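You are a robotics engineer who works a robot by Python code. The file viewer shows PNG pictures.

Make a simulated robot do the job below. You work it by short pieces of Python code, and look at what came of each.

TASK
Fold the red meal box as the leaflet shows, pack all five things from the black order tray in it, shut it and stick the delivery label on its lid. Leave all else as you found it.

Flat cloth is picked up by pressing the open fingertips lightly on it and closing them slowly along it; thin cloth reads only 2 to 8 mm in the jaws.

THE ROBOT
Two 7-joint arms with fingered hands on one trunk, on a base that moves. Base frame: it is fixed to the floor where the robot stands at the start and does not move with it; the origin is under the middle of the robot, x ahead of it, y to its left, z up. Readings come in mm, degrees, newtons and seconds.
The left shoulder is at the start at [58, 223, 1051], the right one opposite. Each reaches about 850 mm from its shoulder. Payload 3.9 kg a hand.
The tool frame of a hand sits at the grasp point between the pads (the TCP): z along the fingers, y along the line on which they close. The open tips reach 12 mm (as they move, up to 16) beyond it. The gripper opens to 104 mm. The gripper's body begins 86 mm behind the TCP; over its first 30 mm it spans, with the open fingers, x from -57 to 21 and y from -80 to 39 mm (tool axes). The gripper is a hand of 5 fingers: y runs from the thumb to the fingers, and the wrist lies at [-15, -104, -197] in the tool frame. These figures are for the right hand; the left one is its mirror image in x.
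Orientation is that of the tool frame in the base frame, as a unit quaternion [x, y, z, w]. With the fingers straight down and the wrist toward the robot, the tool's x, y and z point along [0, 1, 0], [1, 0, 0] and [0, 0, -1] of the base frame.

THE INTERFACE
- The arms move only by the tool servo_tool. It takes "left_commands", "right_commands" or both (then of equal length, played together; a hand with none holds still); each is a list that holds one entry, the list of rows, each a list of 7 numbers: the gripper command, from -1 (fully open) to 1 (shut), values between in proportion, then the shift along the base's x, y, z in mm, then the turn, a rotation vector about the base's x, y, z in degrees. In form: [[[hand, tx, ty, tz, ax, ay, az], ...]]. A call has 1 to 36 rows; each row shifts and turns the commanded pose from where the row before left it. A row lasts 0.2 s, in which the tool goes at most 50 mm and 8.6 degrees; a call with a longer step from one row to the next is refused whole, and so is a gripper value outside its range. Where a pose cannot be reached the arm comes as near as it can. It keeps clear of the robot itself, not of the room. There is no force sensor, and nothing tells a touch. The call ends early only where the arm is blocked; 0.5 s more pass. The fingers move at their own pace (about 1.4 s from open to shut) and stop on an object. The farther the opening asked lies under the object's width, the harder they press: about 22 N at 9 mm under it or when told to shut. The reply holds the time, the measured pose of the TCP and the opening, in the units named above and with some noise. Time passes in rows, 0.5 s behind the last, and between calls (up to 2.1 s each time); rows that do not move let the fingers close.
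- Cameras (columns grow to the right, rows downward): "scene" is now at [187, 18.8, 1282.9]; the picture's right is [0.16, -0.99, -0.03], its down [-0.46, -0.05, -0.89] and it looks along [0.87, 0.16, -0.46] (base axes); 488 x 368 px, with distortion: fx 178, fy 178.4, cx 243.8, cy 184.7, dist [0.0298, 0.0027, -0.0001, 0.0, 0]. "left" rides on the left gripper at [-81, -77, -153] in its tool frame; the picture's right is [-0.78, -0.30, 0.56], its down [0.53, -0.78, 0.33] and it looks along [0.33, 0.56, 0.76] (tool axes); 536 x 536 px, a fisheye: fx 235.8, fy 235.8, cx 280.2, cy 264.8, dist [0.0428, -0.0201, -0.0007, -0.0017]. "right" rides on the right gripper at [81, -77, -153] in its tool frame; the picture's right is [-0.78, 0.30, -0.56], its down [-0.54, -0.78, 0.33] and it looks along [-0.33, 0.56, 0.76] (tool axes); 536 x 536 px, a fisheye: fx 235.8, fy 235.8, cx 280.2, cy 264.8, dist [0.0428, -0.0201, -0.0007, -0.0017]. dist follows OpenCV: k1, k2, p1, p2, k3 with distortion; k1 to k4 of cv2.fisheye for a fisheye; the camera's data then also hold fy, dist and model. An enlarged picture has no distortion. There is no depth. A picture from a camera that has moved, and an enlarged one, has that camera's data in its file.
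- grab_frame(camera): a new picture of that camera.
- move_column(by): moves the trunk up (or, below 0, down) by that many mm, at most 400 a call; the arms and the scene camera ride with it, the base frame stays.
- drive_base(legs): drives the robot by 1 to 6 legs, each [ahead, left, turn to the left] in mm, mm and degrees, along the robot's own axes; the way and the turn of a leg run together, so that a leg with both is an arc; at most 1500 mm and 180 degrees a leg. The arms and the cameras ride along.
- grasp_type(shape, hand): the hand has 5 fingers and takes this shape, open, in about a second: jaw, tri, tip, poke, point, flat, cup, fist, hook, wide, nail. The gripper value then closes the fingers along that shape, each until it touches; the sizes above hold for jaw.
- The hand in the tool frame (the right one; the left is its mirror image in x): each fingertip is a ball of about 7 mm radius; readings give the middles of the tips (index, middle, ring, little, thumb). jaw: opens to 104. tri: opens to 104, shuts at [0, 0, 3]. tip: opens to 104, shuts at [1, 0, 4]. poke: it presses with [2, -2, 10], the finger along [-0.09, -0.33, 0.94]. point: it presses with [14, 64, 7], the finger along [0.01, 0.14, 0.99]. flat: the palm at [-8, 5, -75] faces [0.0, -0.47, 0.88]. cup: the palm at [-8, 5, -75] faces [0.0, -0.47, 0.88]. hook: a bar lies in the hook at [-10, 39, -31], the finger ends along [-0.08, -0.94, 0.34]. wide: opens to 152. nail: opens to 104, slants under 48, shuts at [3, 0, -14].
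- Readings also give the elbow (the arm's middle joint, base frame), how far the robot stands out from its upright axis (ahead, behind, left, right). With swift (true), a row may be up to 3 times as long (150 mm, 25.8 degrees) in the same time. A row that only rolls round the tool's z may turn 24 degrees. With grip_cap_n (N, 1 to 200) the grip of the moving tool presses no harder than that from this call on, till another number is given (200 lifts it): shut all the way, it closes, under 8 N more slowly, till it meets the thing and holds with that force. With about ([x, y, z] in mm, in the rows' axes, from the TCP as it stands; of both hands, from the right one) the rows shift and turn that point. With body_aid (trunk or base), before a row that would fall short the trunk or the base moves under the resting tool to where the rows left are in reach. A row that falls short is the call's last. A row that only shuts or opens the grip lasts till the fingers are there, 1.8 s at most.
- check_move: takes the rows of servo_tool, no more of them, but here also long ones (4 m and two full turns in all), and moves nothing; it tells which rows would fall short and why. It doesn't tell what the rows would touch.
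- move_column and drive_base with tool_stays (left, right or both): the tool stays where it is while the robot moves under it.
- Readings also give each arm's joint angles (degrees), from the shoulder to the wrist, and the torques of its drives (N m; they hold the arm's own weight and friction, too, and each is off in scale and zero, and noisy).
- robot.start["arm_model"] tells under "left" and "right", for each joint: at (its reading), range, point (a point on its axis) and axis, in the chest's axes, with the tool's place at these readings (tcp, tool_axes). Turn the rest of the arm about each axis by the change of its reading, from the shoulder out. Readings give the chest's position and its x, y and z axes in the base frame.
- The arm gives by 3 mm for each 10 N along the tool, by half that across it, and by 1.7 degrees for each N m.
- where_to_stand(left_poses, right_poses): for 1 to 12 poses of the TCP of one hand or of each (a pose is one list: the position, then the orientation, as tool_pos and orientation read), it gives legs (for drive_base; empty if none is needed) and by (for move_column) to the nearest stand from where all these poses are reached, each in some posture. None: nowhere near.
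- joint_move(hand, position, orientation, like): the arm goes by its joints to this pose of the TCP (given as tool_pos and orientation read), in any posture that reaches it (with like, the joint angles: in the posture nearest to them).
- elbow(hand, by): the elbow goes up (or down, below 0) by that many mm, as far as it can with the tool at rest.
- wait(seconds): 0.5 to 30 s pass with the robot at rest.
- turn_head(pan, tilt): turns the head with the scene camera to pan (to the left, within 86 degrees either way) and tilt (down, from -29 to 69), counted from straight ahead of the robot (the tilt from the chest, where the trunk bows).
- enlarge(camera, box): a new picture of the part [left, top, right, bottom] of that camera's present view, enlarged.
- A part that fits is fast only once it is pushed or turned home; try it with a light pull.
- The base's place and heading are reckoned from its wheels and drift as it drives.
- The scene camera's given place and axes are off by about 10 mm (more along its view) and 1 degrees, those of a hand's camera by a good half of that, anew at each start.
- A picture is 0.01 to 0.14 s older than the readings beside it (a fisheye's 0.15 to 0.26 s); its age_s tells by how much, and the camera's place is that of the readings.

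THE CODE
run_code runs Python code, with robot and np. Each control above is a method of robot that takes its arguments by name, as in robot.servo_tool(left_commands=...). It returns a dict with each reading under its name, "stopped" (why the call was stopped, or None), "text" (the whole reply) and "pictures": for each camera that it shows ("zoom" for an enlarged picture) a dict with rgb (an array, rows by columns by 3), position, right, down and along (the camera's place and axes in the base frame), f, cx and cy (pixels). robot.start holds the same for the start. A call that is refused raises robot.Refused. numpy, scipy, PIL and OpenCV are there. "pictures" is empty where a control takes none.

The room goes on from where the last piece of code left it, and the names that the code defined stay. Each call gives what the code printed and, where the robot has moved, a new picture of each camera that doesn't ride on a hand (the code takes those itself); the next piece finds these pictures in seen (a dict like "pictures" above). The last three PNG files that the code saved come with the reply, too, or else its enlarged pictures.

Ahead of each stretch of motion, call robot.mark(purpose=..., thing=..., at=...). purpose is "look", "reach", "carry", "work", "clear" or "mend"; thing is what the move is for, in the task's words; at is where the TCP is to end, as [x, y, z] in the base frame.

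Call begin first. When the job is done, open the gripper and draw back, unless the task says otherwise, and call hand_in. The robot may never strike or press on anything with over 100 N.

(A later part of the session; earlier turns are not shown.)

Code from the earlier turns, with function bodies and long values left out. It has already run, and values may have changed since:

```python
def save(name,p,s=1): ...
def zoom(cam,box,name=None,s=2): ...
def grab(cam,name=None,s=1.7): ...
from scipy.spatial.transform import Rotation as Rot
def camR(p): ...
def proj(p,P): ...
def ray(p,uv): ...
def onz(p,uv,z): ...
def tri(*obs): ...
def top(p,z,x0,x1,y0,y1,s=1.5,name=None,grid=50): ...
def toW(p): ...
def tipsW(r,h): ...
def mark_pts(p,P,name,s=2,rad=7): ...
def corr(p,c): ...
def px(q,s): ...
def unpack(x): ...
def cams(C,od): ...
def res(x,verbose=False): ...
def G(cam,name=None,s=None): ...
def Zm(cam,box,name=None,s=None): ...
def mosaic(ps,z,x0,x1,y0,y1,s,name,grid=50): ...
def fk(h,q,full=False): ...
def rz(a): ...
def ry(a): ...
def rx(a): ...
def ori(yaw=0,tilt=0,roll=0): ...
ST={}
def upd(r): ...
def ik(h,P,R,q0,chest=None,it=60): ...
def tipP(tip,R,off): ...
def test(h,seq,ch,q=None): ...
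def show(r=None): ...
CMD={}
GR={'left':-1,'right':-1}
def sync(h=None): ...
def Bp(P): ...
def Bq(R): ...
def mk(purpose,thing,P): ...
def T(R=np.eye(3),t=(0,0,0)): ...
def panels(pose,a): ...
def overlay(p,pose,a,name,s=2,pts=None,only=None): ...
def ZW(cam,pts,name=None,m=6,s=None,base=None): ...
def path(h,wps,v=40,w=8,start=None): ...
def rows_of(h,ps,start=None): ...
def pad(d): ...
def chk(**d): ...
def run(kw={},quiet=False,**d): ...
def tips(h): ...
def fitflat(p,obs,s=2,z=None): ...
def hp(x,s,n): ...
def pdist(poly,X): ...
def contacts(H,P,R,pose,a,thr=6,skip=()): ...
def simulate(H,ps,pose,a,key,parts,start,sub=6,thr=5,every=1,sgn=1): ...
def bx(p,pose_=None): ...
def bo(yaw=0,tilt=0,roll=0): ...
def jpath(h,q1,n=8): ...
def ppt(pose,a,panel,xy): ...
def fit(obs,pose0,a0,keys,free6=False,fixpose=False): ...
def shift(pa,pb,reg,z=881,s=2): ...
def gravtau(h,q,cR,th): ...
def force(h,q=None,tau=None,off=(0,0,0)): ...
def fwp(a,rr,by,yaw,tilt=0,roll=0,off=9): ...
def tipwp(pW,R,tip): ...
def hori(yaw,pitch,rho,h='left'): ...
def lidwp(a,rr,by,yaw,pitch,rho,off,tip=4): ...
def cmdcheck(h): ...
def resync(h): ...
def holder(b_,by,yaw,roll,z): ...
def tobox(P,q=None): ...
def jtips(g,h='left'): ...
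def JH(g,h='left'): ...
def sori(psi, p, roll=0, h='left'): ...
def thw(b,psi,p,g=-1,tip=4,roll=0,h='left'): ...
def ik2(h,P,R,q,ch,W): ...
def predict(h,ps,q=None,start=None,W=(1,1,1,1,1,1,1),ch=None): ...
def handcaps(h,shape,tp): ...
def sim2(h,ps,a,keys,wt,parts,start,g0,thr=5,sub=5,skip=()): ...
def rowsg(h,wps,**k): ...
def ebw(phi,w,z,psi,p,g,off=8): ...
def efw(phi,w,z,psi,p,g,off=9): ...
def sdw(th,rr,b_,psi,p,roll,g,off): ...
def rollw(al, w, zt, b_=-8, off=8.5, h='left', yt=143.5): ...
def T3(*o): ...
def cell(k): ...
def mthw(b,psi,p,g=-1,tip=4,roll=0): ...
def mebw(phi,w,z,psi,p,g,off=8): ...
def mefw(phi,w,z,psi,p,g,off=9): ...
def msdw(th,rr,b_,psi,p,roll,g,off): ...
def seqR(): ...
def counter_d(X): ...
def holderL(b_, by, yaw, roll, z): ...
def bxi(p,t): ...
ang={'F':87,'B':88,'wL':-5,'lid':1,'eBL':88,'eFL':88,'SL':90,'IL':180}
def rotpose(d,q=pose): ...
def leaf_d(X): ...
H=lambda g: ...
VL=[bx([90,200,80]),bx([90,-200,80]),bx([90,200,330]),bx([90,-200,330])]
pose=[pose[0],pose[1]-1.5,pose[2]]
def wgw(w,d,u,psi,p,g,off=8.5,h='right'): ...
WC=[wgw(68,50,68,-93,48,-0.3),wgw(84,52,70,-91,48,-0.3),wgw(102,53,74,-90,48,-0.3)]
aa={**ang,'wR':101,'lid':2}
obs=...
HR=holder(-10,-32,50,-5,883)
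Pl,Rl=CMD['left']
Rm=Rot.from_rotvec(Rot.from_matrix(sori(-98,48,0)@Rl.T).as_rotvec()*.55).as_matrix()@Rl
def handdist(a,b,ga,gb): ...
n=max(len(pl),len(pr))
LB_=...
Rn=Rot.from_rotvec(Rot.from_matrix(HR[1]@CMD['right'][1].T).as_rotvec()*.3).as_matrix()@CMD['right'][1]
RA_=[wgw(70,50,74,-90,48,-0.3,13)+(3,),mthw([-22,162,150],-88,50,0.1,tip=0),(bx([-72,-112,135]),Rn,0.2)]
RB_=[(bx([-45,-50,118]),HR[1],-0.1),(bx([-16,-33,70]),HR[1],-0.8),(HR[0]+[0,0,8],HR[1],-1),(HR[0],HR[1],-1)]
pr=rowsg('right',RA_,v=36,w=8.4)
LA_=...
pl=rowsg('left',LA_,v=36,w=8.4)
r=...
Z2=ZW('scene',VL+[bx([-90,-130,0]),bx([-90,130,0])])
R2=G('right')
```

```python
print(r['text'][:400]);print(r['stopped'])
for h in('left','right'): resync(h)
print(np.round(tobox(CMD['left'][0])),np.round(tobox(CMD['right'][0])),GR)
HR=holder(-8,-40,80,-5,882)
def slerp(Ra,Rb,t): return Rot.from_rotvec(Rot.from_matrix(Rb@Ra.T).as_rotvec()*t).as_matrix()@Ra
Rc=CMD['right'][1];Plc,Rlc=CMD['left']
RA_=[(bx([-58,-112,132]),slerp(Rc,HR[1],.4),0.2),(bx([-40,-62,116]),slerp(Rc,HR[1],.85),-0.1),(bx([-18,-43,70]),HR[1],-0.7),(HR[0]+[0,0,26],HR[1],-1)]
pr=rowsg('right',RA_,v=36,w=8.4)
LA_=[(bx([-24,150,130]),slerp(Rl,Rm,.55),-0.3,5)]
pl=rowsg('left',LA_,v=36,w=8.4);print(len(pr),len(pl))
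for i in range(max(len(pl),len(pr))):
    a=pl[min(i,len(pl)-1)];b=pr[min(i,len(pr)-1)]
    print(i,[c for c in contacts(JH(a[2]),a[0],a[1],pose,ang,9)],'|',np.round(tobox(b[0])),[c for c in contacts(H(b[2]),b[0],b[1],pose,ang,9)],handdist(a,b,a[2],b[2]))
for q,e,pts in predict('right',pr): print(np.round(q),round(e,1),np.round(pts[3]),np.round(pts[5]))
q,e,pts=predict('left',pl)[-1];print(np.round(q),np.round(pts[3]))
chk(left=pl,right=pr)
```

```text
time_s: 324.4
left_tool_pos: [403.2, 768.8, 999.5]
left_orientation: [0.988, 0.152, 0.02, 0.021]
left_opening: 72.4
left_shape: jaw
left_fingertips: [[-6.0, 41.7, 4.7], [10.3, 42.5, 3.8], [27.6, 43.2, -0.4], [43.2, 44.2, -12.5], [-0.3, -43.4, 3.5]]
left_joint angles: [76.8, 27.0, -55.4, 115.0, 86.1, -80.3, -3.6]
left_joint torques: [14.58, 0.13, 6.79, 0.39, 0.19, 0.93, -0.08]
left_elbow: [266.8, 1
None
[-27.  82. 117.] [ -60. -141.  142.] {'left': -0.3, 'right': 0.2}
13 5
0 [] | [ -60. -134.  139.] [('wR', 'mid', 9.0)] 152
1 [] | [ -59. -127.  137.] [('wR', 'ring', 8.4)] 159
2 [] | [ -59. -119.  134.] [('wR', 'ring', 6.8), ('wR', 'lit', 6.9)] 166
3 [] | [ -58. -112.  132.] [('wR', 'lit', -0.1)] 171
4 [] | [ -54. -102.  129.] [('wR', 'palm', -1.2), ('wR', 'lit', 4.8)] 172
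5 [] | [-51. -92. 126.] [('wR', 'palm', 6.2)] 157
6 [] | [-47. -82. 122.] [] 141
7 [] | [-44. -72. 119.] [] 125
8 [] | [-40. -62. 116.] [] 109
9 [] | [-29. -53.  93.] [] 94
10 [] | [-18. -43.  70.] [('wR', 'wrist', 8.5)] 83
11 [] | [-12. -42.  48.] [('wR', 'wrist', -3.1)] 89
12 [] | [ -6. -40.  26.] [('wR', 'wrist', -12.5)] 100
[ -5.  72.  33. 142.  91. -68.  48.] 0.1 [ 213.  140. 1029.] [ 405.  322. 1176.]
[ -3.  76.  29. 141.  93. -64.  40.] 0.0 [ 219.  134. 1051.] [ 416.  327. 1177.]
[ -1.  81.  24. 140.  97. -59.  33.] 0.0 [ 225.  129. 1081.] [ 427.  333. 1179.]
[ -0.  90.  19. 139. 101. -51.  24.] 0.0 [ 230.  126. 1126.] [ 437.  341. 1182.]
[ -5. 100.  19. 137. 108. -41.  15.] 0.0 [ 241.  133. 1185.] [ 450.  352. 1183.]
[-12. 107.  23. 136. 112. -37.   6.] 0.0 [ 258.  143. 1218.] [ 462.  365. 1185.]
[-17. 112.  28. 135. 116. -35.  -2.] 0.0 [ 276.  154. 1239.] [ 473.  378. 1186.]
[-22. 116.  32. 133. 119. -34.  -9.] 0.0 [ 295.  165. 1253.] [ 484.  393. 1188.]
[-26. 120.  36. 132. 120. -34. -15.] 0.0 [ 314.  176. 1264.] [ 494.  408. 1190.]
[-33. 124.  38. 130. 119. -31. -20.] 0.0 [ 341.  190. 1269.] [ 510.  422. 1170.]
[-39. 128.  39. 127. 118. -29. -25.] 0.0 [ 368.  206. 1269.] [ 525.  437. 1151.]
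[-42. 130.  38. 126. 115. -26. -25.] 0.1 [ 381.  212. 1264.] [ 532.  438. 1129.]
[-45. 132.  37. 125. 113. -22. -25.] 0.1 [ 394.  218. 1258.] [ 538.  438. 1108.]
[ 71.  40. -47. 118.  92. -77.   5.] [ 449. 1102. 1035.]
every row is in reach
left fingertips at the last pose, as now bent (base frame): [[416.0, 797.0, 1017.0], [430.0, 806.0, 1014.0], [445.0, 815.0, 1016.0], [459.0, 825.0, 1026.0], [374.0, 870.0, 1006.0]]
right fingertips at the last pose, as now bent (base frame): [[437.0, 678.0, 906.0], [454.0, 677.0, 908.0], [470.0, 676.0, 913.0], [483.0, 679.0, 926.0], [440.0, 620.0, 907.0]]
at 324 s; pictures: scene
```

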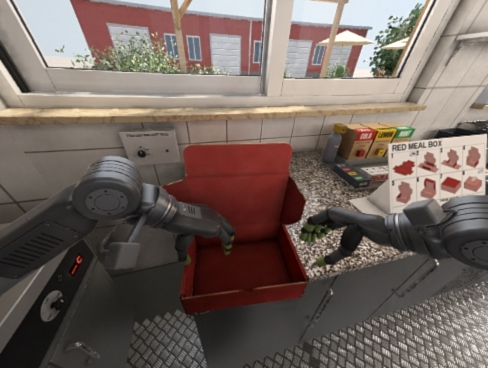

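```python
mk('reach','left wing of the lid',CMD['left'][0])
r=robot.drive_base(legs=[[10,-230,0]],tool_stays='left');upd(r);print(r['stopped'],r['robot x, y, heading'],ST['chest'][0])
for h in('left','right'): resync(h)
show()
Z2=ZW('scene',VL+[bx([-90,-130,0]),bx([-90,130,0])]);overlay(Z2,pose,ang,'a.png',pts=tips('left'));L2=G('left');overlay(L2,pose,ang,'b.png',1.8);R2=G('right');overlay(R2,pose,ang,'c.png',1.8)
```

```text
None [86.5, 474.3, 13.0] [ 182.9  445.4 1127.4]
left t=329.5 P=[556.4 665.8 999.3] open=72.4 jaw q=[62, 64, -36, 118, 111, -84, -34] elb=[ 355.  961. 1054.] dP=[-0.1  2.4 -1.8] dR=[0. 0. 0.]
right t=329.5 P=[ 517.7  216.  1026.4] open=42.5 jaw q=[-6, 68, 37, 144, 89, -72, 56] elb=[ 224.  -86. 1012.] dP=[-0.9  2.4  0.2] dR=[0. 0. 0.]
at 330 s; pictures: scene, a.png, b.png, c.png
```

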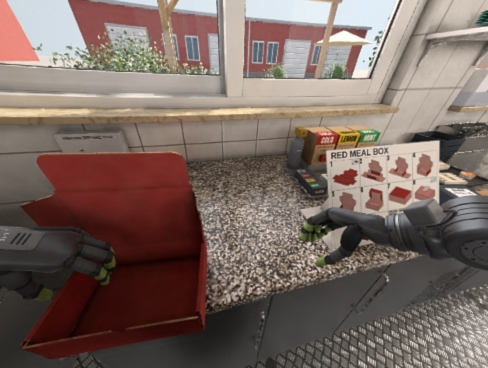

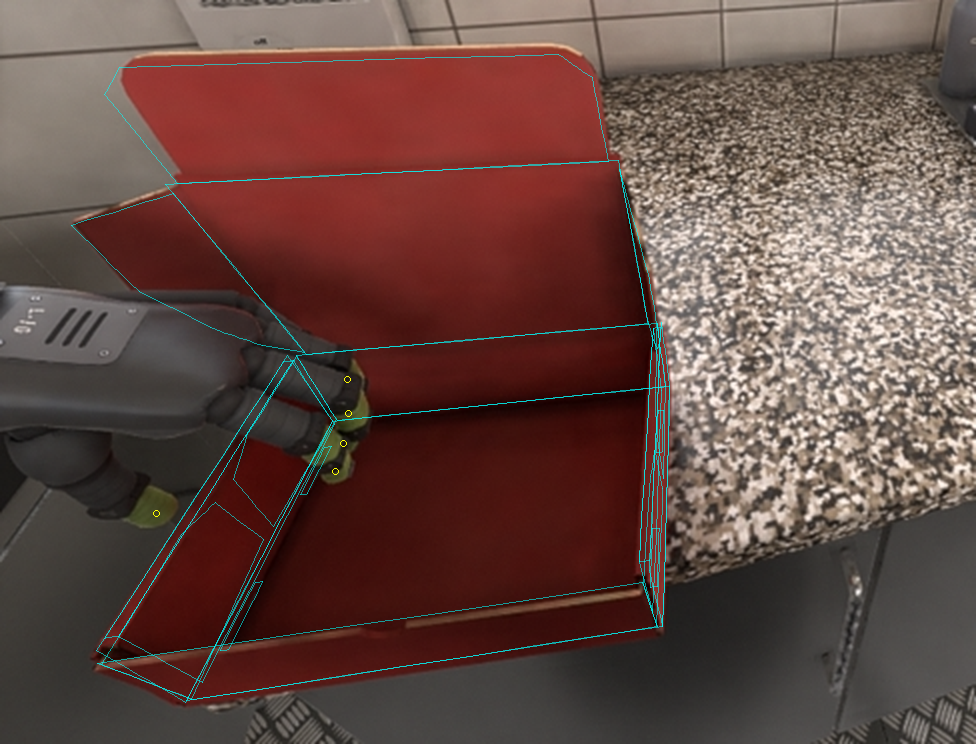

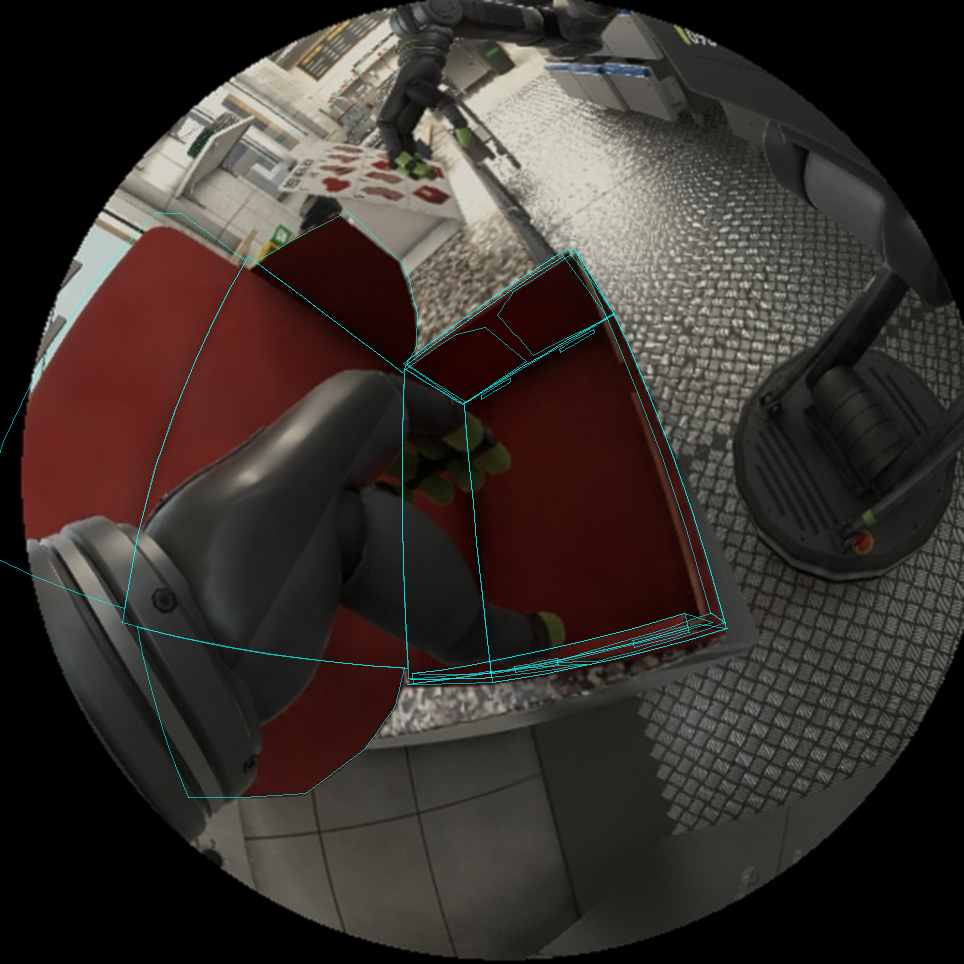

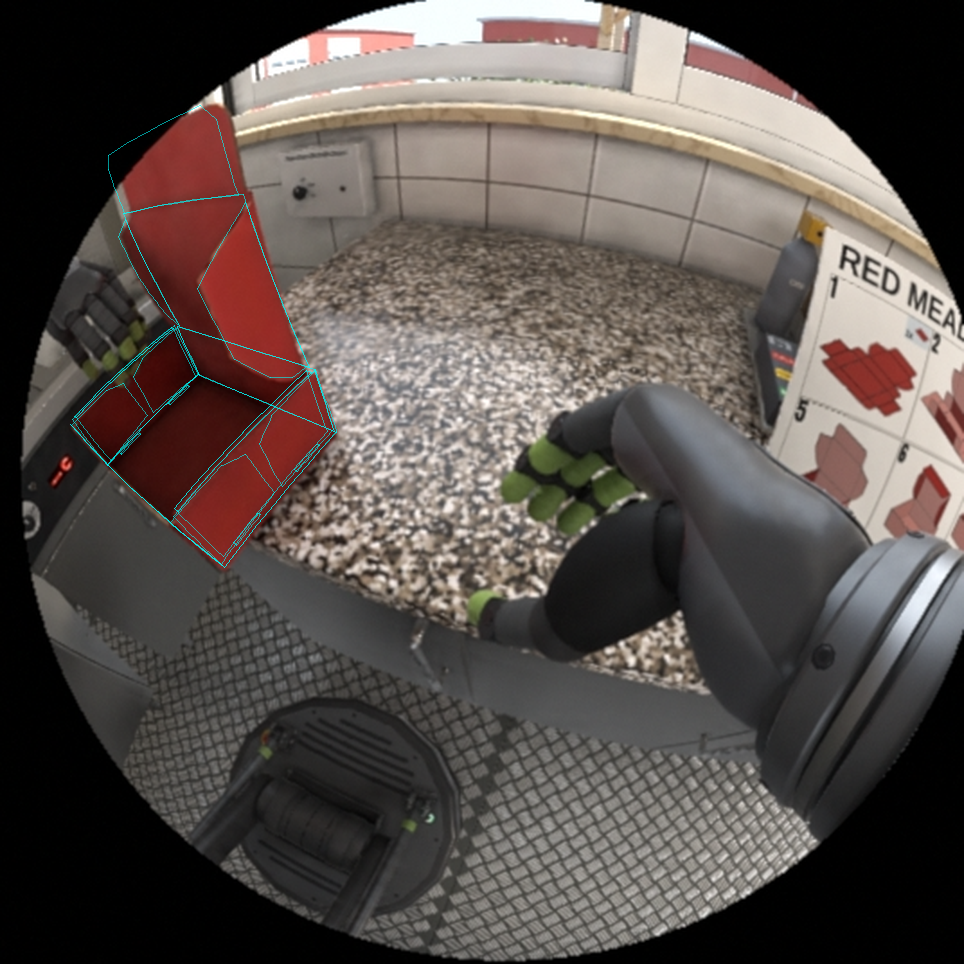

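```python
pose=[575.,579.5,-5.]
HR=holder(-6,-30,50,-5,880)
Rc=CMD['right'][1];Plc,Rlc=CMD['left']
RA_=[(bx([-62,-160,126]),slerp(Rc,HR[1],.75),0.2),(bx([-58,-75,116]),HR[1],0.0),(bx([-26,-38,92]),HR[1],-0.6),(bx([-10,-31,45]),HR[1],-1),(HR[0]+[0,0,10],HR[1],-1),(HR[0],HR[1],-1)]
pr=rowsg('right',RA_,v=44,w=8.4)
LA_=[(bx([-10,215,145]),Rm,-0.2),thw([92,224,150],-97,48,-0.3,tip=0),thw([110,205,148],-98,48,-0.3,tip=0),wgw(-4,52,68,-98,48,-0.3,10,'left')]
pl=rowsg('left',LA_,v=36,w=8.4);print(len(pr),len(pl))
for i in range(max(len(pl),len(pr))):
    a=pl[min(i,len(pl)-1)];b=pr[min(i,len(pr)-1)]
    print(i,[c for c in contacts(JH(a[2]),a[0],a[1],pose,ang,9)],'|',np.round(tobox(b[0])),[c for c in contacts(H(b[2]),b[0],b[1],pose,ang,12) if c[0] not in('floor','counter')],handdist(a,b,a[2],b[2]))
print([handdist(w,pr[-1],-0.3,-1) for w in LB_],np.round(tobox(HR[0]+jtips(-1,'right')@HR[1].T)))
for q,e,pts in predict('right',pr)[::2]: print(np.round(q),round(e,1),np.round(pts[3]),np.round(pts[5]))
LB_=[wgw(w,d,u,psi,48,-0.3,8.5,'left') for w,d,u,psi in((22,52,66,-98),(42,52,64,-96),(58,50,64,-94),(72,50,68,-93),(86,52,70,-91),(101,53,74,-90))]
pall=rowsg('left',LA_+LB_,v=36,w=8.4)
for q,e,pts in predict('left',pall)[::3]: print(np.round(q),round(e,1),np.round(pts[3]),np.round(pts[5]))
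chk(left=pall,right=pr)
```

```text
14 12
0 [] | [ -31. -335.  139.] [] 366
1 [] | [ -37. -300.  136.] [] 363
2 [] | [ -43. -265.  134.] [] 359
3 [] | [ -49. -230.  131.] [] 352
4 [] | [ -56. -195.  129.] [] 342
5 [] | [ -62. -160.  126.] [] 312
6 [] | [ -60. -118.  121.] [('wR', 'palm', 11.8)] 277
7 [] | [-58. -75. 116.] [] 241
8 [] | [-42. -56. 104.] [] 228
9 [] | [-26. -38.  92.] [] 217
10 [] | [-18. -34.  69.] [] 200
11 [('wL', 'idx', 7.6), ('wL', 'mid', 8.8)] | [-10. -31.  45.] [] 171
12 [('wL', 'idx', 7.6), ('wL', 'mid', 8.8)] | [ -4. -31.   8.] [] 183
13 [('wL', 'idx', 7.6), ('wL', 'mid', 8.8)] | [ -4. -31.  -2.] [] 187
[186, 179, 168, 157, 145, 133] [[ 29.  17.  -5.]
 [ 43.   7.  -4.]
 [ 56.  -3.   1.]
 [ 65. -14.  22.]
 [-42. -77.  -4.]]
[ 12.  76.  16. 144.  86. -68.  58.] 11.6 [ 255.  -96. 1051.] [ 425.  118. 1183.]
[  50.   43.  -15.  144.   73. -102.   60.] 18.3 [411.   4. 967.] [ 445.  201. 1195.]
[  70.   34.  -43.  144.   66. -102.   65.] 9.2 [ 485.   53. 1022.] [ 433.  293. 1200.]
[  80.   18.  -59.  137.   59. -104.   63.] 0.0 [ 533.  140. 1053.] [ 427.  385. 1198.]
[  82.    9.  -67.  124.   54. -100.   55.] 0.1 [ 544.  193. 1061.] [ 451.  453. 1185.]
[ 79.   8. -72. 118.  48. -94.  52.] 0.1 [ 540.  196. 1042.] [ 477.  473. 1150.]
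[ 73.  11. -77. 116.  41. -87.  50.] 0.0 [ 529.  185. 1010.] [ 492.  475. 1090.]
[ 59.  68. -34. 114. 114. -83. -33.] 0.1 [ 333.  969. 1062.] [ 558.  813. 1193.]
[ 54.  78. -31. 102. 124. -80. -29.] 0.1 [ 285.  987. 1087.] [ 561.  916. 1191.]
[ 54.  79. -32.  94. 125. -75. -14.] 0.0 [ 279.  989. 1091.] [ 568.  962. 1180.]
[ 55.  78. -35.  91. 122. -68.   8.] 0.0 [ 284.  988. 1089.] [ 576.  972. 1169.]
[ 52.  81. -35. 101. 121. -62.  13.] 0.0 [ 273.  990. 1094.] [ 561.  925. 1163.]
[ 48.  92. -37. 116. 122. -48.  21.] 0.0 [ 228.  996. 1134.] [ 510.  890. 1165.]
right hand would fall short: row 1, 2, 3, 4, 5, 6, 7, 8 (row 1: joint 4 at its end (1 is at the shoulder); short by 33.0 mm and 6.0 degrees; another posture of the arm reaches the last pose; with body_aid the robot looks for a place from which the rows are in reach)
left fingertips at the last pose, as now bent (base frame): [[462.0, 812.0, 1036.0], [460.0, 825.0, 1025.0], [460.0, 840.0, 1016.0], [458.0, 860.0, 1016.0], [377.0, 807.0, 1033.0]]
right fingertips at the last pose, as now bent (base frame): [[451.0, 684.0, 879.0], [465.0, 675.0, 880.0], [479.0, 666.0, 885.0], [492.0, 661.0, 899.0], [425.0, 632.0, 879.0]]
at 330 s; pictures: scene
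```

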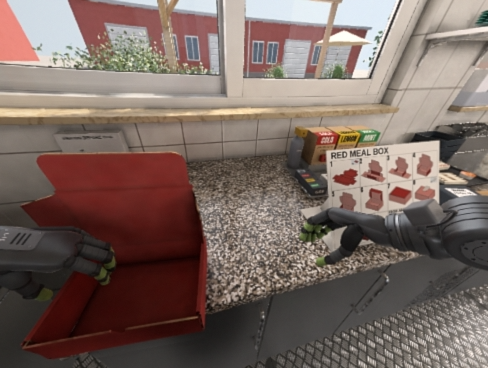

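```python
H70=holder(-6,-30,66,-5,880)
RA_=[(np.array([572,262,1020.]),slerp(Rc,H70[1],.4),0.2),(np.array([556,345,1014.]),slerp(Rc,H70[1],.8),0.2),(bx([-60,-150,122]),slerp(H70[1],HR[1],.5),0.2),(bx([-60,-75,114]),HR[1],0.0),(bx([-26,-38,92]),HR[1],-0.6),(bx([-10,-31,45]),HR[1],-1),(HR[0]+[0,0,10],HR[1],-1),(HR[0],HR[1],-1)]
pr=rowsg('right',RA_,v=46,w=8.4)
for P,R,g in rowsg('right',RA_,v=15):
    c=[c for c in contacts(H(g),P,R,pose,ang,9) if c[0] not in('floor','counter')]
    if c: print(np.round(tobox(P)),c)
for q,e,pts in predict('right',pr)[::2]: print(np.round(q),round(e,1),np.round(pts[3]),np.round(pts[5]))
ok=chk(left=pall,right=pr)
```

```text
[ -29. -193.  126.] [('wR', 'mid', 5.9)]
[ -37. -182.  125.] [('wR', 'mid', 5.2), ('wR', 'ring', 7.2)]
[ -45. -171.  124.] [('wR', 'ring', 2.7), ('wR', 'lit', 8.9)]
[ -52. -161.  123.] [('wR', 'lit', 2.0)]
[ -60. -150.  122.] [('wR', 'lit', 8.6)]
[ -3.  77.  29. 141.  89. -64.  51.] 0.0 [ 236.  -99. 1057.] [ 431.   98. 1178.]
[ -7. 104.  20. 136.  97. -38.  41.] 0.0 [ 262.  -94. 1202.] [ 472.  124. 1185.]
[-18. 118.  28. 134. 101. -29.  32.] 0.0 [ 305.  -63. 1265.] [ 494.  163. 1192.]
[-23. 129.  35. 134. 100. -26.  30.] 0.0 [ 341.  -24. 1306.] [ 496.  213. 1199.]
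[-23. 144.  39. 137.  91. -22.  45.] 0.0 [ 366.   40. 1357.] [ 476.  277. 1203.]
[-49. 147.  74. 139.  78. -52.  61.] 0.0 [ 457.   62. 1291.] [ 436.  352. 1203.]
[-66. 147.  88. 134.  68. -66.  71.] 63.4 [ 495.   63. 1219.] [ 459.  364. 1198.]
[-66. 147.  82. 127.  64. -59.  70.] 97.2 [ 495.   63. 1217.] [ 500.  364. 1183.]
[-66. 147.  74. 126.  56. -53.  73.] 115.4 [ 496.   63. 1214.] [ 517.  358. 1148.]
[-66. 147.  67. 125.  48. -49.  78.] 133.0 [ 496.   62. 1212.] [ 526.  348. 1117.]
right hand would fall short: row 12, 13, 14, 15, 16, 17, 19 (row 12: joint 1, 2 at its end (1 is at the shoulder); short by 32.0 mm and 3.0 degrees; another posture of the arm reaches the last pose; with body_aid the robot looks for a place from which the rows are in reach)
left fingertips at the last pose, as now bent (base frame): [[462.0, 812.0, 1036.0], [460.0, 825.0, 1025.0], [460.0, 840.0, 1016.0], [458.0, 860.0, 1016.0], [377.0, 807.0, 1033.0]]
right fingertips at the last pose, as now bent (base frame): [[451.0, 684.0, 878.0], [465.0, 675.0, 880.0], [479.0, 666.0, 885.0], [491.0, 661.0, 899.0], [424.0, 632.0, 879.0]]
at 330 s; pictures: scene
```

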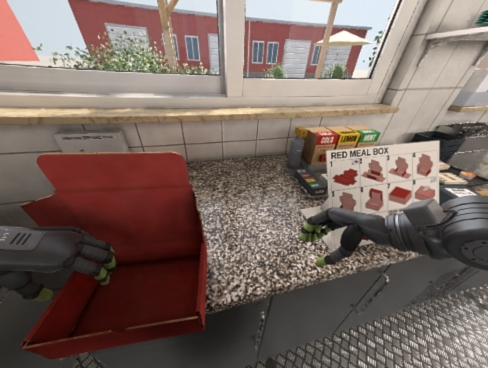

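```python
Pj=np.array([528,385,1010.]);Rj=H70[1]
qj,e,a_,pts=ik('right',Pj,Rj,[62,36,-45,135,80,-90,35],it=200);print(np.round(qj),e,a_,np.round(pts[3]),np.round(pts[5]))
q0=np.array(ST['r']['right_joint angles']);cp,cR=ST['chest']
for t in np.linspace(0,1,9):
    p_,Ro,pts,axs=fk('right',q0+(qj-q0)*t,True);P=cp+cR@p_;R=cR@Ro;pts=pts@cR.T+cp
    print(np.round(P),np.round(pts[3]),contacts(H(0.2),P,R,pose,ang,30))
RA2=[(bx([-66,-135,120]),slerp(Rj,HR[1],.5),0.2),(bx([-62,-75,114]),HR[1],0.0),(bx([-26,-38,92]),HR[1],-0.6),(bx([-10,-31,45]),HR[1],-1),(HR[0]+[0,0,10],HR[1],-1),(HR[0],HR[1],-1)]
sv=CMD['right'];CMD['right']=(Pj,Rj);print(np.round(tobox(Pj)))
for P,R,g in rowsg('right',RA2,v=12):
    c=[c for c in contacts(H(g),P,R,pose,ang,12) if c[0] not in('floor','counter')]
    if c: print(np.round(tobox(P)),c)
for q,e,pts in predict('right',rowsg('right',RA2,v=44),q=qj): print(np.round(q),round(e,1),np.round(pts[3]),np.round(pts[5]))
CMD['right']=sv
```

```text
[ 72.  36. -45. 136.  75. -94.  25.] 0.10305212903633659 0.03638192963012735 [ 484.   46. 1031.] [ 474.  293. 1207.]
[ 517.  215. 1027.] [ 222.  -87. 1013.] []
[ 521.  226. 1019.] [242. -76. 989.] []
[ 526.  245. 1013.] [270. -64. 970.] []
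[ 530.  268. 1010.] [303. -50. 958.] []
[ 532.  295. 1009.] [340. -33. 955.] []
[ 532.  322. 1009.] [379. -16. 960.] []
[ 530.  348. 1010.] [417.   4. 975.] []
[ 528.  369. 1010.] [453.  24. 999.] [('wR', 'mid', 27.4)]
[ 528.  385. 1010.] [ 484.   46. 1031.] [('wR', 'mid', 9.8), ('wR', 'ring', 14.0), ('wR', 'lit', 26.9), ('wR', 'idx', 28.8)]
[ -30. -198.  126.]
[ -35. -189.  125.] [('wR', 'ring', 7.0), ('wR', 'mid', 10.2)]
[ -40. -180.  124.] [('wR', 'ring', 3.4), ('wR', 'lit', 9.7)]
[ -45. -171.  123.] [('wR', 'lit', 2.6), ('wR', 'ring', 5.6)]
[ -51. -162.  122.] [('wR', 'lit', 0.2), ('wR', 'palm', 10.6)]
[ -56. -153.  122.] [('wR', 'lit', 4.8), ('wR', 'palm', 10.0)]
[ 75.  28. -50. 138.  69. -98.  37.] 0.0 [ 507.   83. 1036.] [ 453.  330. 1204.]
[  77.   20.  -55.  138.   64. -103.   47.] 0.0 [ 526.  127. 1043.] [ 432.  367. 1201.]
[  79.   14.  -60.  134.   59. -105.   52.] 0.0 [ 536.  161. 1047.] [ 431.  402. 1198.]
[  80.    9.  -63.  129.   55. -106.   57.] 0.1 [ 542.  194. 1052.] [ 430.  436. 1195.]
[  79.    8.  -65.  125.   52. -103.   54.] 0.2 [ 541.  199. 1047.] [ 449.  453. 1184.]
[ 79.   7. -67. 120.  50. -99.  51.] 0.2 [ 541.  206. 1043.] [ 469.  470. 1173.]
[ 77.   8. -70. 118.  47. -96.  50.] 0.1 [ 537.  201. 1030.] [ 477.  473. 1150.]
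[ 74.   8. -72. 117.  44. -93.  49.] 0.1 [ 533.  196. 1018.] [ 485.  476. 1126.]
[ 71.  10. -75. 116.  40. -89.  49.] 0.0 [524. 188. 999.] [ 492.  475. 1090.]
[ 70.  10. -76. 115.  39. -88.  49.] 0.0 [522. 186. 994.] [ 491.  475. 1080.]
at 330 s; pictures: none, as the robot has not moved
```

```python
Pj=np.array([508,380,1006.]);Rj=H70[1]
qj,e,a_,pts=ik('right',Pj,Rj,qj,it=200);print(np.round(qj),e)
mk('reach','red meal box',HR[0])
r=robot.joint_move(hand='right',position=Bp(Pj),orientation=Bq(Rj),like=[float(v) for v in qj]);upd(r);CMD['right']=(Pj,Rj);show()
RA2[0]=(bx([-72,-135,118]),slerp(Rj,HR[1],.5),0.2)
pr=rowsg('right',RA2,v=40)
print([c for P,R,g in rowsg('right',RA2,v=12) for c in contacts(H(g),P,R,pose,ang,7) if c[0] not in('floor','counter')])
pl=rowsg('left',LA_,v=36,w=8.4)
ok=chk(left=pl,right=pr)
if ok:
    r=run(left=pl,right=pr);print(force('left'),force('right'))
    L2=G('left');overlay(L2,pose,ang,'b.png',1.8,pts=tips('left'))
```

```text
[ 71.  37. -44. 140.  76. -95.  28.] 0.0006894162107649236
left t=333.4 P=[ 557.2  665.7 1001. ] open=72.4 jaw q=[62, 64, -36, 118, 111, -84, -34] elb=[ 355.  961. 1054.] dP=[ 0.7  2.3 -0.1] dR=[0. 0. 0.]
right t=333.4 P=[ 507.6  380.1 1006.7] open=42.5 jaw q=[71, 37, -44, 141, 76, -96, 29] elb=[ 482.   45. 1031.] dP=[-0.4  0.1  0.7] dR=[-0.3 -0.2 -0.2]
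[]
every row is in reach
left fingertips at the last pose, as now bent (base frame): [[522.0, 873.0, 1030.0], [522.0, 886.0, 1019.0], [523.0, 901.0, 1010.0], [525.0, 921.0, 1010.0], [437.0, 880.0, 1027.0]]
right fingertips at the last pose, as now bent (base frame): [[450.0, 684.0, 879.0], [465.0, 675.0, 880.0], [479.0, 666.0, 886.0], [491.0, 661.0, 899.0], [424.0, 632.0, 880.0]]
left t=337.2 P=[ 658.6  760.2 1029.5] open=68.2 jaw q=[56, 74, -35, 97, 115, -66, 16] elb=[ 308.  982. 1074.] dP=[3.  0.4 0.7] dR=[ 0.1 -0.1 -0.2]
right t=337.2 P=[568.4 549.5 892.1] open=97.1 jaw q=[80, 12, -84, 117, 43, -82, 57] elb=[ 541.  176. 1045.] dP=[0.1 0.8 9.2] dR=[ 0.4 -1.2 -0.2]
(array([ 0.1,  2.1, -3.3]), array([-0.1,  0.2, -0.2, -0.1,  0.6,  0.5,  0. ])) (array([  4.3,   2.9, -19.5]), array([ 1.1, -0.3, -0.7, -0.5,  1.1,  0.3, -0.1]))
at 338 s; pictures: scene, b.png
```

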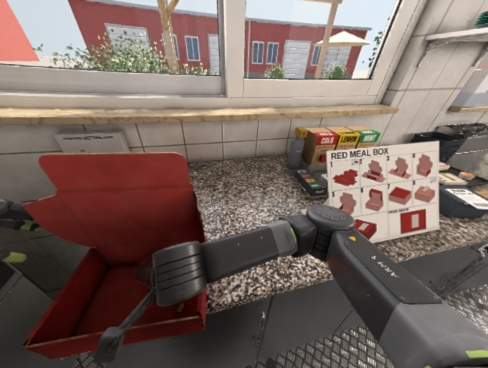

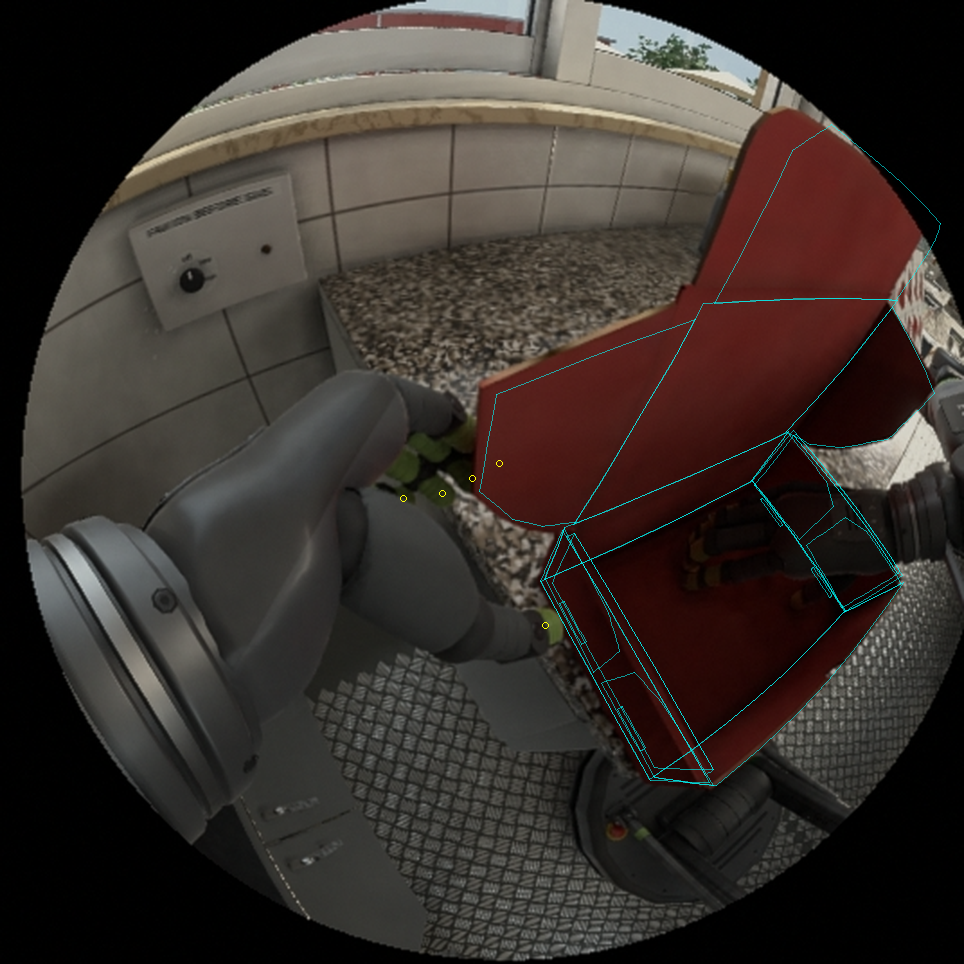

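```python
mk('work','left wing of the lid',LB_[-1][0])
r=run(left=rowsg('left',LB_,v=20));print(force('left'),force('right'),np.round(tobox(tips('left')),1))
aa={**ang,'wL':106,'lid':8}
L1=G('left');overlay(L1,pose,aa,'a.png',1.8)
if not r['stopped']:
    back=wgw(66,50,74,-90,48,-0.3,16,'left')
    mk('clear','left wing of the lid',back[0])
    r=run(left=rowsg('left',[back+(3,)]))
aa={**ang,'wL':74,'lid':7}
L2=G('left');overlay(L2,pose,aa,'b.png',1.8);Z2=ZW('scene',VL+[bx([-90,-130,0]),bx([-90,130,0])]);overlay(Z2,pose,aa,'c.png')
```

```text
left t=340.0 P=[ 581.7  706.9 1037. ] open=68.1 jaw q=[45, 94, -32, 124, 114, -44, 34] elb=[ 223.  998. 1143.] dP=[-0.5 -0.6  2.2] dR=[ 0.1 -0.2  0.1]
right t=340.0 P=[567.5 548.4 893.2] open=95.1 jaw q=[80, 12, -84, 117, 44, -82, 57] elb=[ 543.  179. 1044.] dP=[-0.8 -0.3 10.3] dR=[ 0.1 -0.8 -0.2]
(array([-2.6, -0.6, -1.2]), array([ 0.3,  0.2, -0.5,  0.2, -0.2,  0.4, -0. ])) (array([  4. ,   3.6, -19.1]), array([ 0.8,  0. , -0.6, -0.2,  0.8,  0.6,  0. ])) [[ 33.9 120.2 154.6]
 [ 37.  133.  141.6]
 [ 37.2 148.6 133.6]
 [ 38.5 168.5 133.6]
 [-45.5 124.8 149.6]]
left t=341.6 P=[ 598.9  741.1 1036.7] open=68.8 jaw q=[46, 93, -33, 116, 120, -47, 25] elb=[ 226.  997. 1139.] dP=[-0.9 -1.8  1.9] dR=[-0.1 -0.1 -0.1]
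right t=341.6 P=[567.7 548.3 893.3] open=95.1 jaw q=[80, 12, -84, 117, 44, -82, 57] elb=[ 543.  179. 1044.] dP=[-0.6 -0.4 10.4] dR=[ 0.2 -1.  -0.1]
at 343 s; pictures: scene, a.png, b.png, c.png
```

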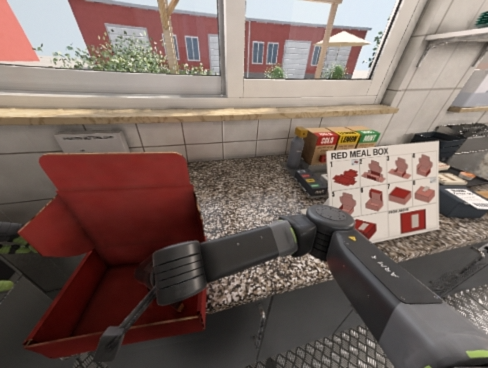

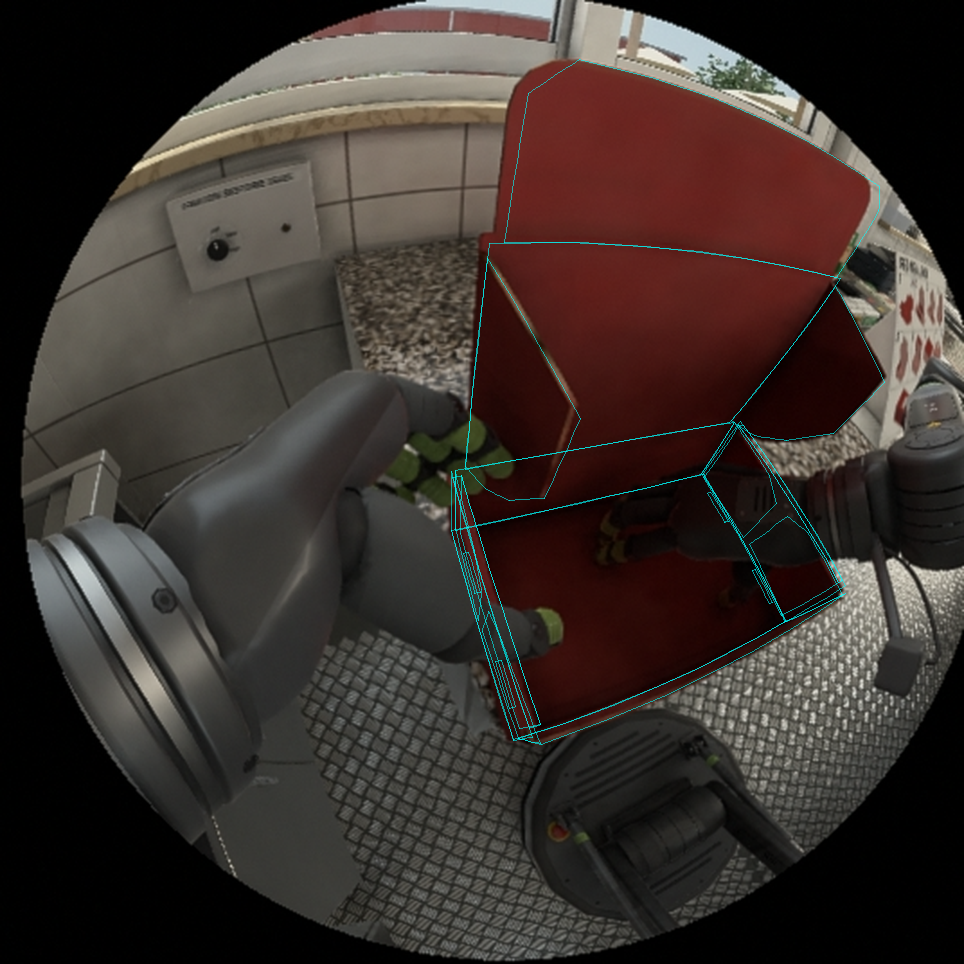

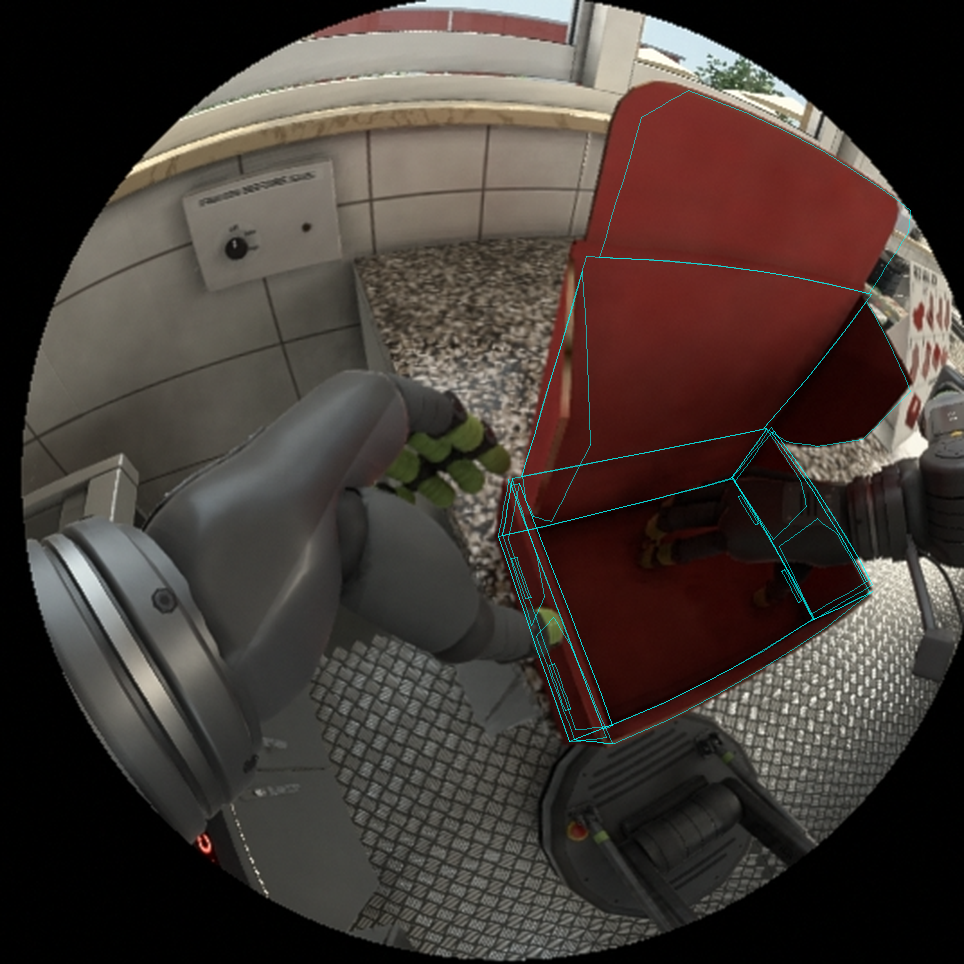

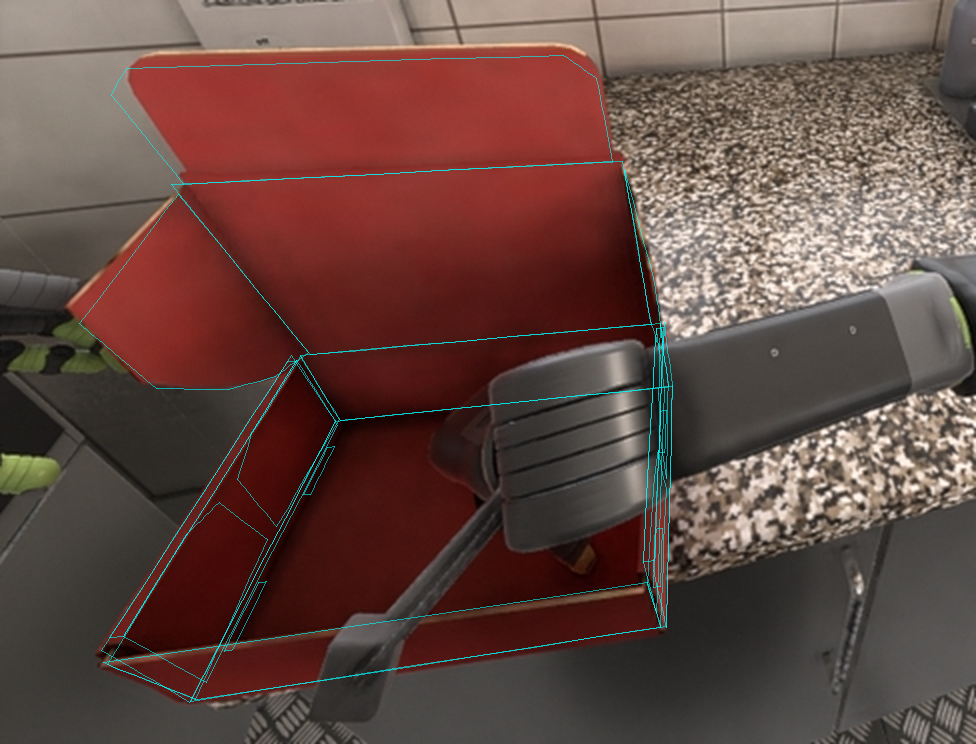

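```python
ang.update({'wL':68,'wR':74,'lid':5})
pr=rowsg('right',[(bx([-10,-31,45]),HR[1],-1),(bx([-26,-38,92]),HR[1],-0.6),(bx([-58,-70,118]),HR[1],-0.4)],v=40)
def pushw(gap): return thw([-55,135+7+gap,52],-87.5,48,-1)
pl=rowsg('left',[thw([-40,180,110],-88,48,-0.7),pushw(12)],v=36)
print([contacts(JH(g),P,R,pose,ang,8) for P,R,g in pl],np.round(tobox(pl[-1][0]+jtips(-1)@pl[-1][1].T)))
mk('reach','red meal box',pl[-1][0])
r=run(left=pl,right=pr,quiet=True)
r=robot.drive_base(legs=[[-85,-120,0]],tool_stays='left');upd(r);print(r['stopped'],r['robot x, y, heading'],ST['chest'][0])
for h in('left','right'): resync(h)
show()
Z2=ZW('scene',VL+[bx([-90,-130,0]),bx([-90,130,0])]);overlay(Z2,pose,ang,'a.png',pts=tips('left'));L2=G('left');overlay(L2,pose,ang,'b.png',1.8)
```

```text
[[], [], [], []] [[ 62. 154.  55.]
 [ 63. 166.  43.]
 [ 63. 181.  35.]
 [ 59. 205.  39.]
 [-55. 154.  52.]]
None [29.8, 339.7, 12.5] [  98.8  328.9 1127.4]
left t=348.8 P=[595.7 734.6 938.1] open=98.1 jaw q=[50, 80, -46, 84, 126, -53, -2] elb=[ 194.  870. 1082.] dP=[ 0.4 -1.1  0.1] dR=[0. 0. 0.]
right t=348.8 P=[ 428.4  394.6 1002.6] open=73.0 jaw q=[91, 13, -71, 128, 62, -96, 63] elb=[ 463.   53. 1112.] dP=[ 0.2 -1.1  0.3] dR=[0. 0. 0.]
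at 351 s; pictures: scene, a.png, b.png
```

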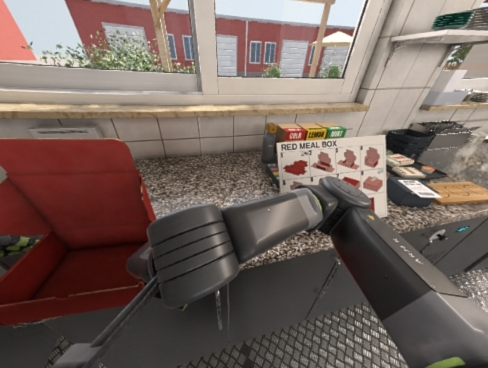

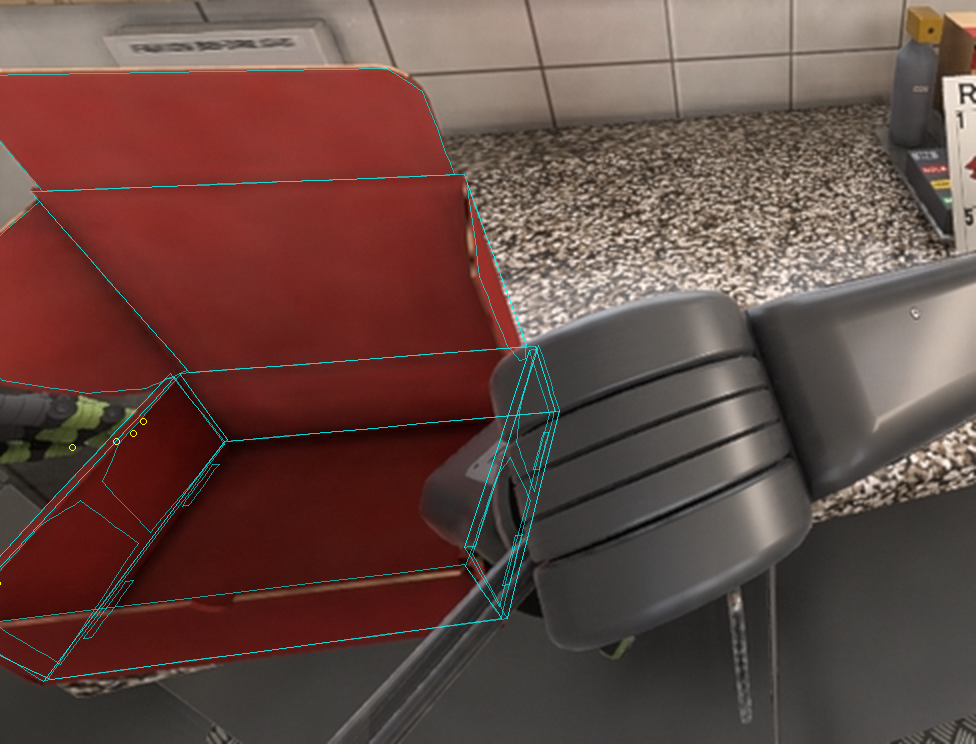

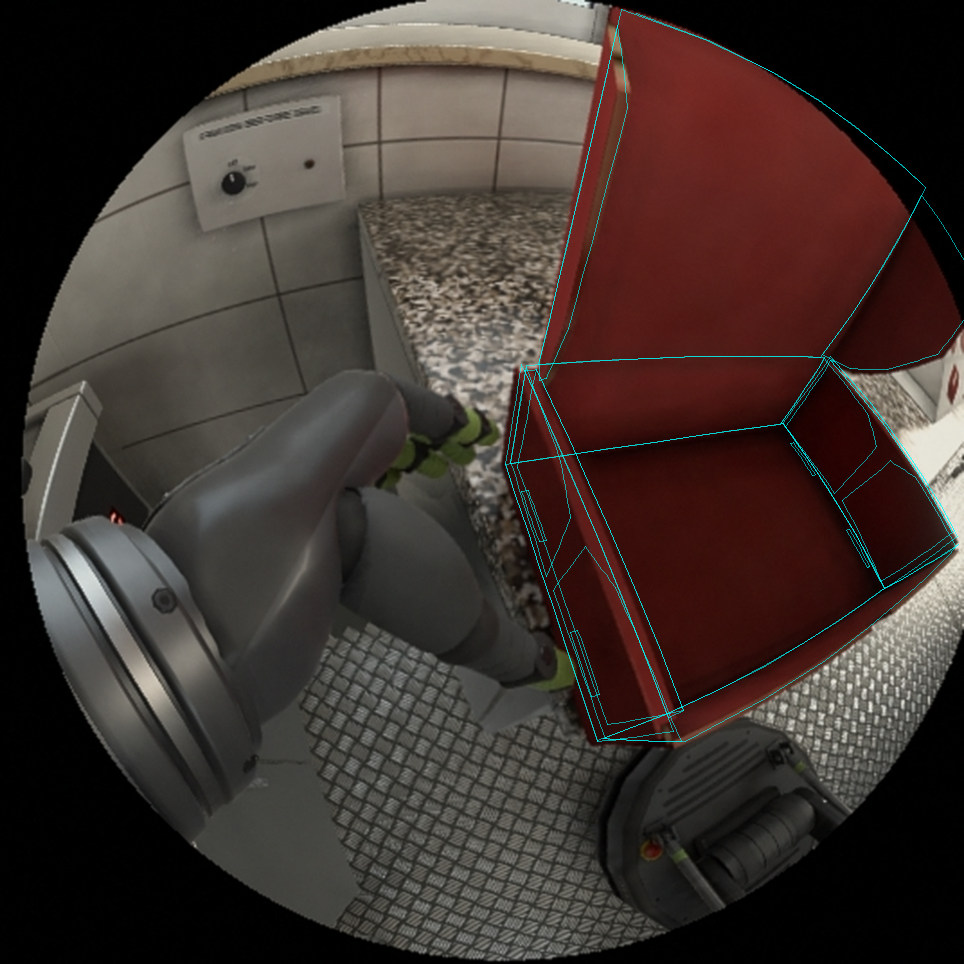

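```python
pose=[573.5,580.5,-5.]
p0=list(pose);Wp=[pushw(0)]
for q in([582,540,6],[612,445,14],[636,370,10],[645,332,3]):
    pose=[float(v) for v in q];Wp.append(pushw(0))
pl=rowsg('left',Wp,v=28)
CR=(np.array([555,135,1030.]),ori(12,15),-1);CL=(np.array([555,520,1030.]),ori(-12,15),-1)
pr=rowsg('right',[(np.array([510,270,1020.]),slerp(CMD['right'][1],CR[1],.5),-0.7),CR],v=40)
pout=[pushw(30),(bx([-60,190,100]),slerp(Wp[-1][1],CL[1],.4),-1),CL]
ok=chk(left=rowsg('left',Wp+pout,v=36),right=pr)
for q,e,pts in predict('left',rowsg('left',Wp+pout,v=36))[::3]: print(np.round(q),round(e,1),np.round(pts[3]),np.round(pts[5]))
print([contacts(JH(g),P,R,pose,ang,12) for P,R,g in rowsg('left',Wp+pout,v=20)[-12:]])
if ok:
    mk('carry','red meal box',Wp[-1][0])
    r=run(left=pl,right=pr)
    Z2=ZW('scene',[bx([90,200,80]),bx([90,-200,80]),bx([90,200,330]),bx([90,-200,330]),bx([-90,-130,0]),bx([-90,130,0])]);overlay(Z2,pose,ang,'a.png',pts=tips('left'))
```

```text
every row is in reach
left fingertips at the last pose, as now bent (base frame): [[490.0, 620.0, 1042.0], [490.0, 637.0, 1041.0], [490.0, 654.0, 1046.0], [482.0, 668.0, 1063.0], [375.0, 625.0, 1014.0]]
right fingertips at the last pose, as now bent (base frame): [[550.0, 272.0, 1037.0], [558.0, 257.0, 1038.0], [565.0, 241.0, 1042.0], [565.0, 226.0, 1052.0], [476.0, 232.0, 1016.0]]
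[ 49.  81. -46.  88. 126. -51.  -0.] 0.1 [ 189.  873. 1086.] [ 492.  873. 1075.]
[ 46.  88. -50. 113.  95. -30.  44.] 0.0 [ 162.  878. 1111.] [ 444.  773. 1075.]
[ 50.  74. -49. 121.  60. -43.  80.] 0.1 [ 217.  863. 1060.] [ 454.  674. 1075.]
[ 57.  59. -52. 114.  59. -49.  75.] 0.1 [ 284.  825. 1022.] [ 502.  621. 1075.]
[ 60.  62. -52. 115.  65. -51.  65.] 0.1 [ 278.  834. 1038.] [ 498.  634. 1097.]
[ 68.  65. -52. 128.  60. -66.  63.] 0.1 [ 274.  843. 1067.] [ 440.  606. 1156.]
[ 78.  60. -55. 134.  55. -82.  55.] 0.1 [ 305.  829. 1084.] [ 409.  566. 1194.]
[[('SL', 'thumb', -0.5), ('SL', 'idx', 0.1), ('eFL', 'thumb', 1.8), ('eBL', 'idx', 2.7), ('IL', 'thumb', 5.5), ('IL', 'idx', 6.1)], [], [], [], [], [], [], [], [], [], [], []]
left t=356.3 P=[640.9 478.3 939.3] open=97.5 jaw q=[59, 55, -53, 110, 63, -50, 69] elb=[ 304.  808. 1016.] dP=[-0.3  0.3  1.3] dR=[0.1 0.  0.1]
right t=356.3 P=[ 554.3  133.6 1030. ] open=96.8 jaw q=[80, 63, -56, 135, 56, -80, 56] elb=[ 303. -176. 1093.] dP=[-0.7 -1.4  0. ] dR=[0.1 0.  0.2]
at 357 s; pictures: scene, a.png
```

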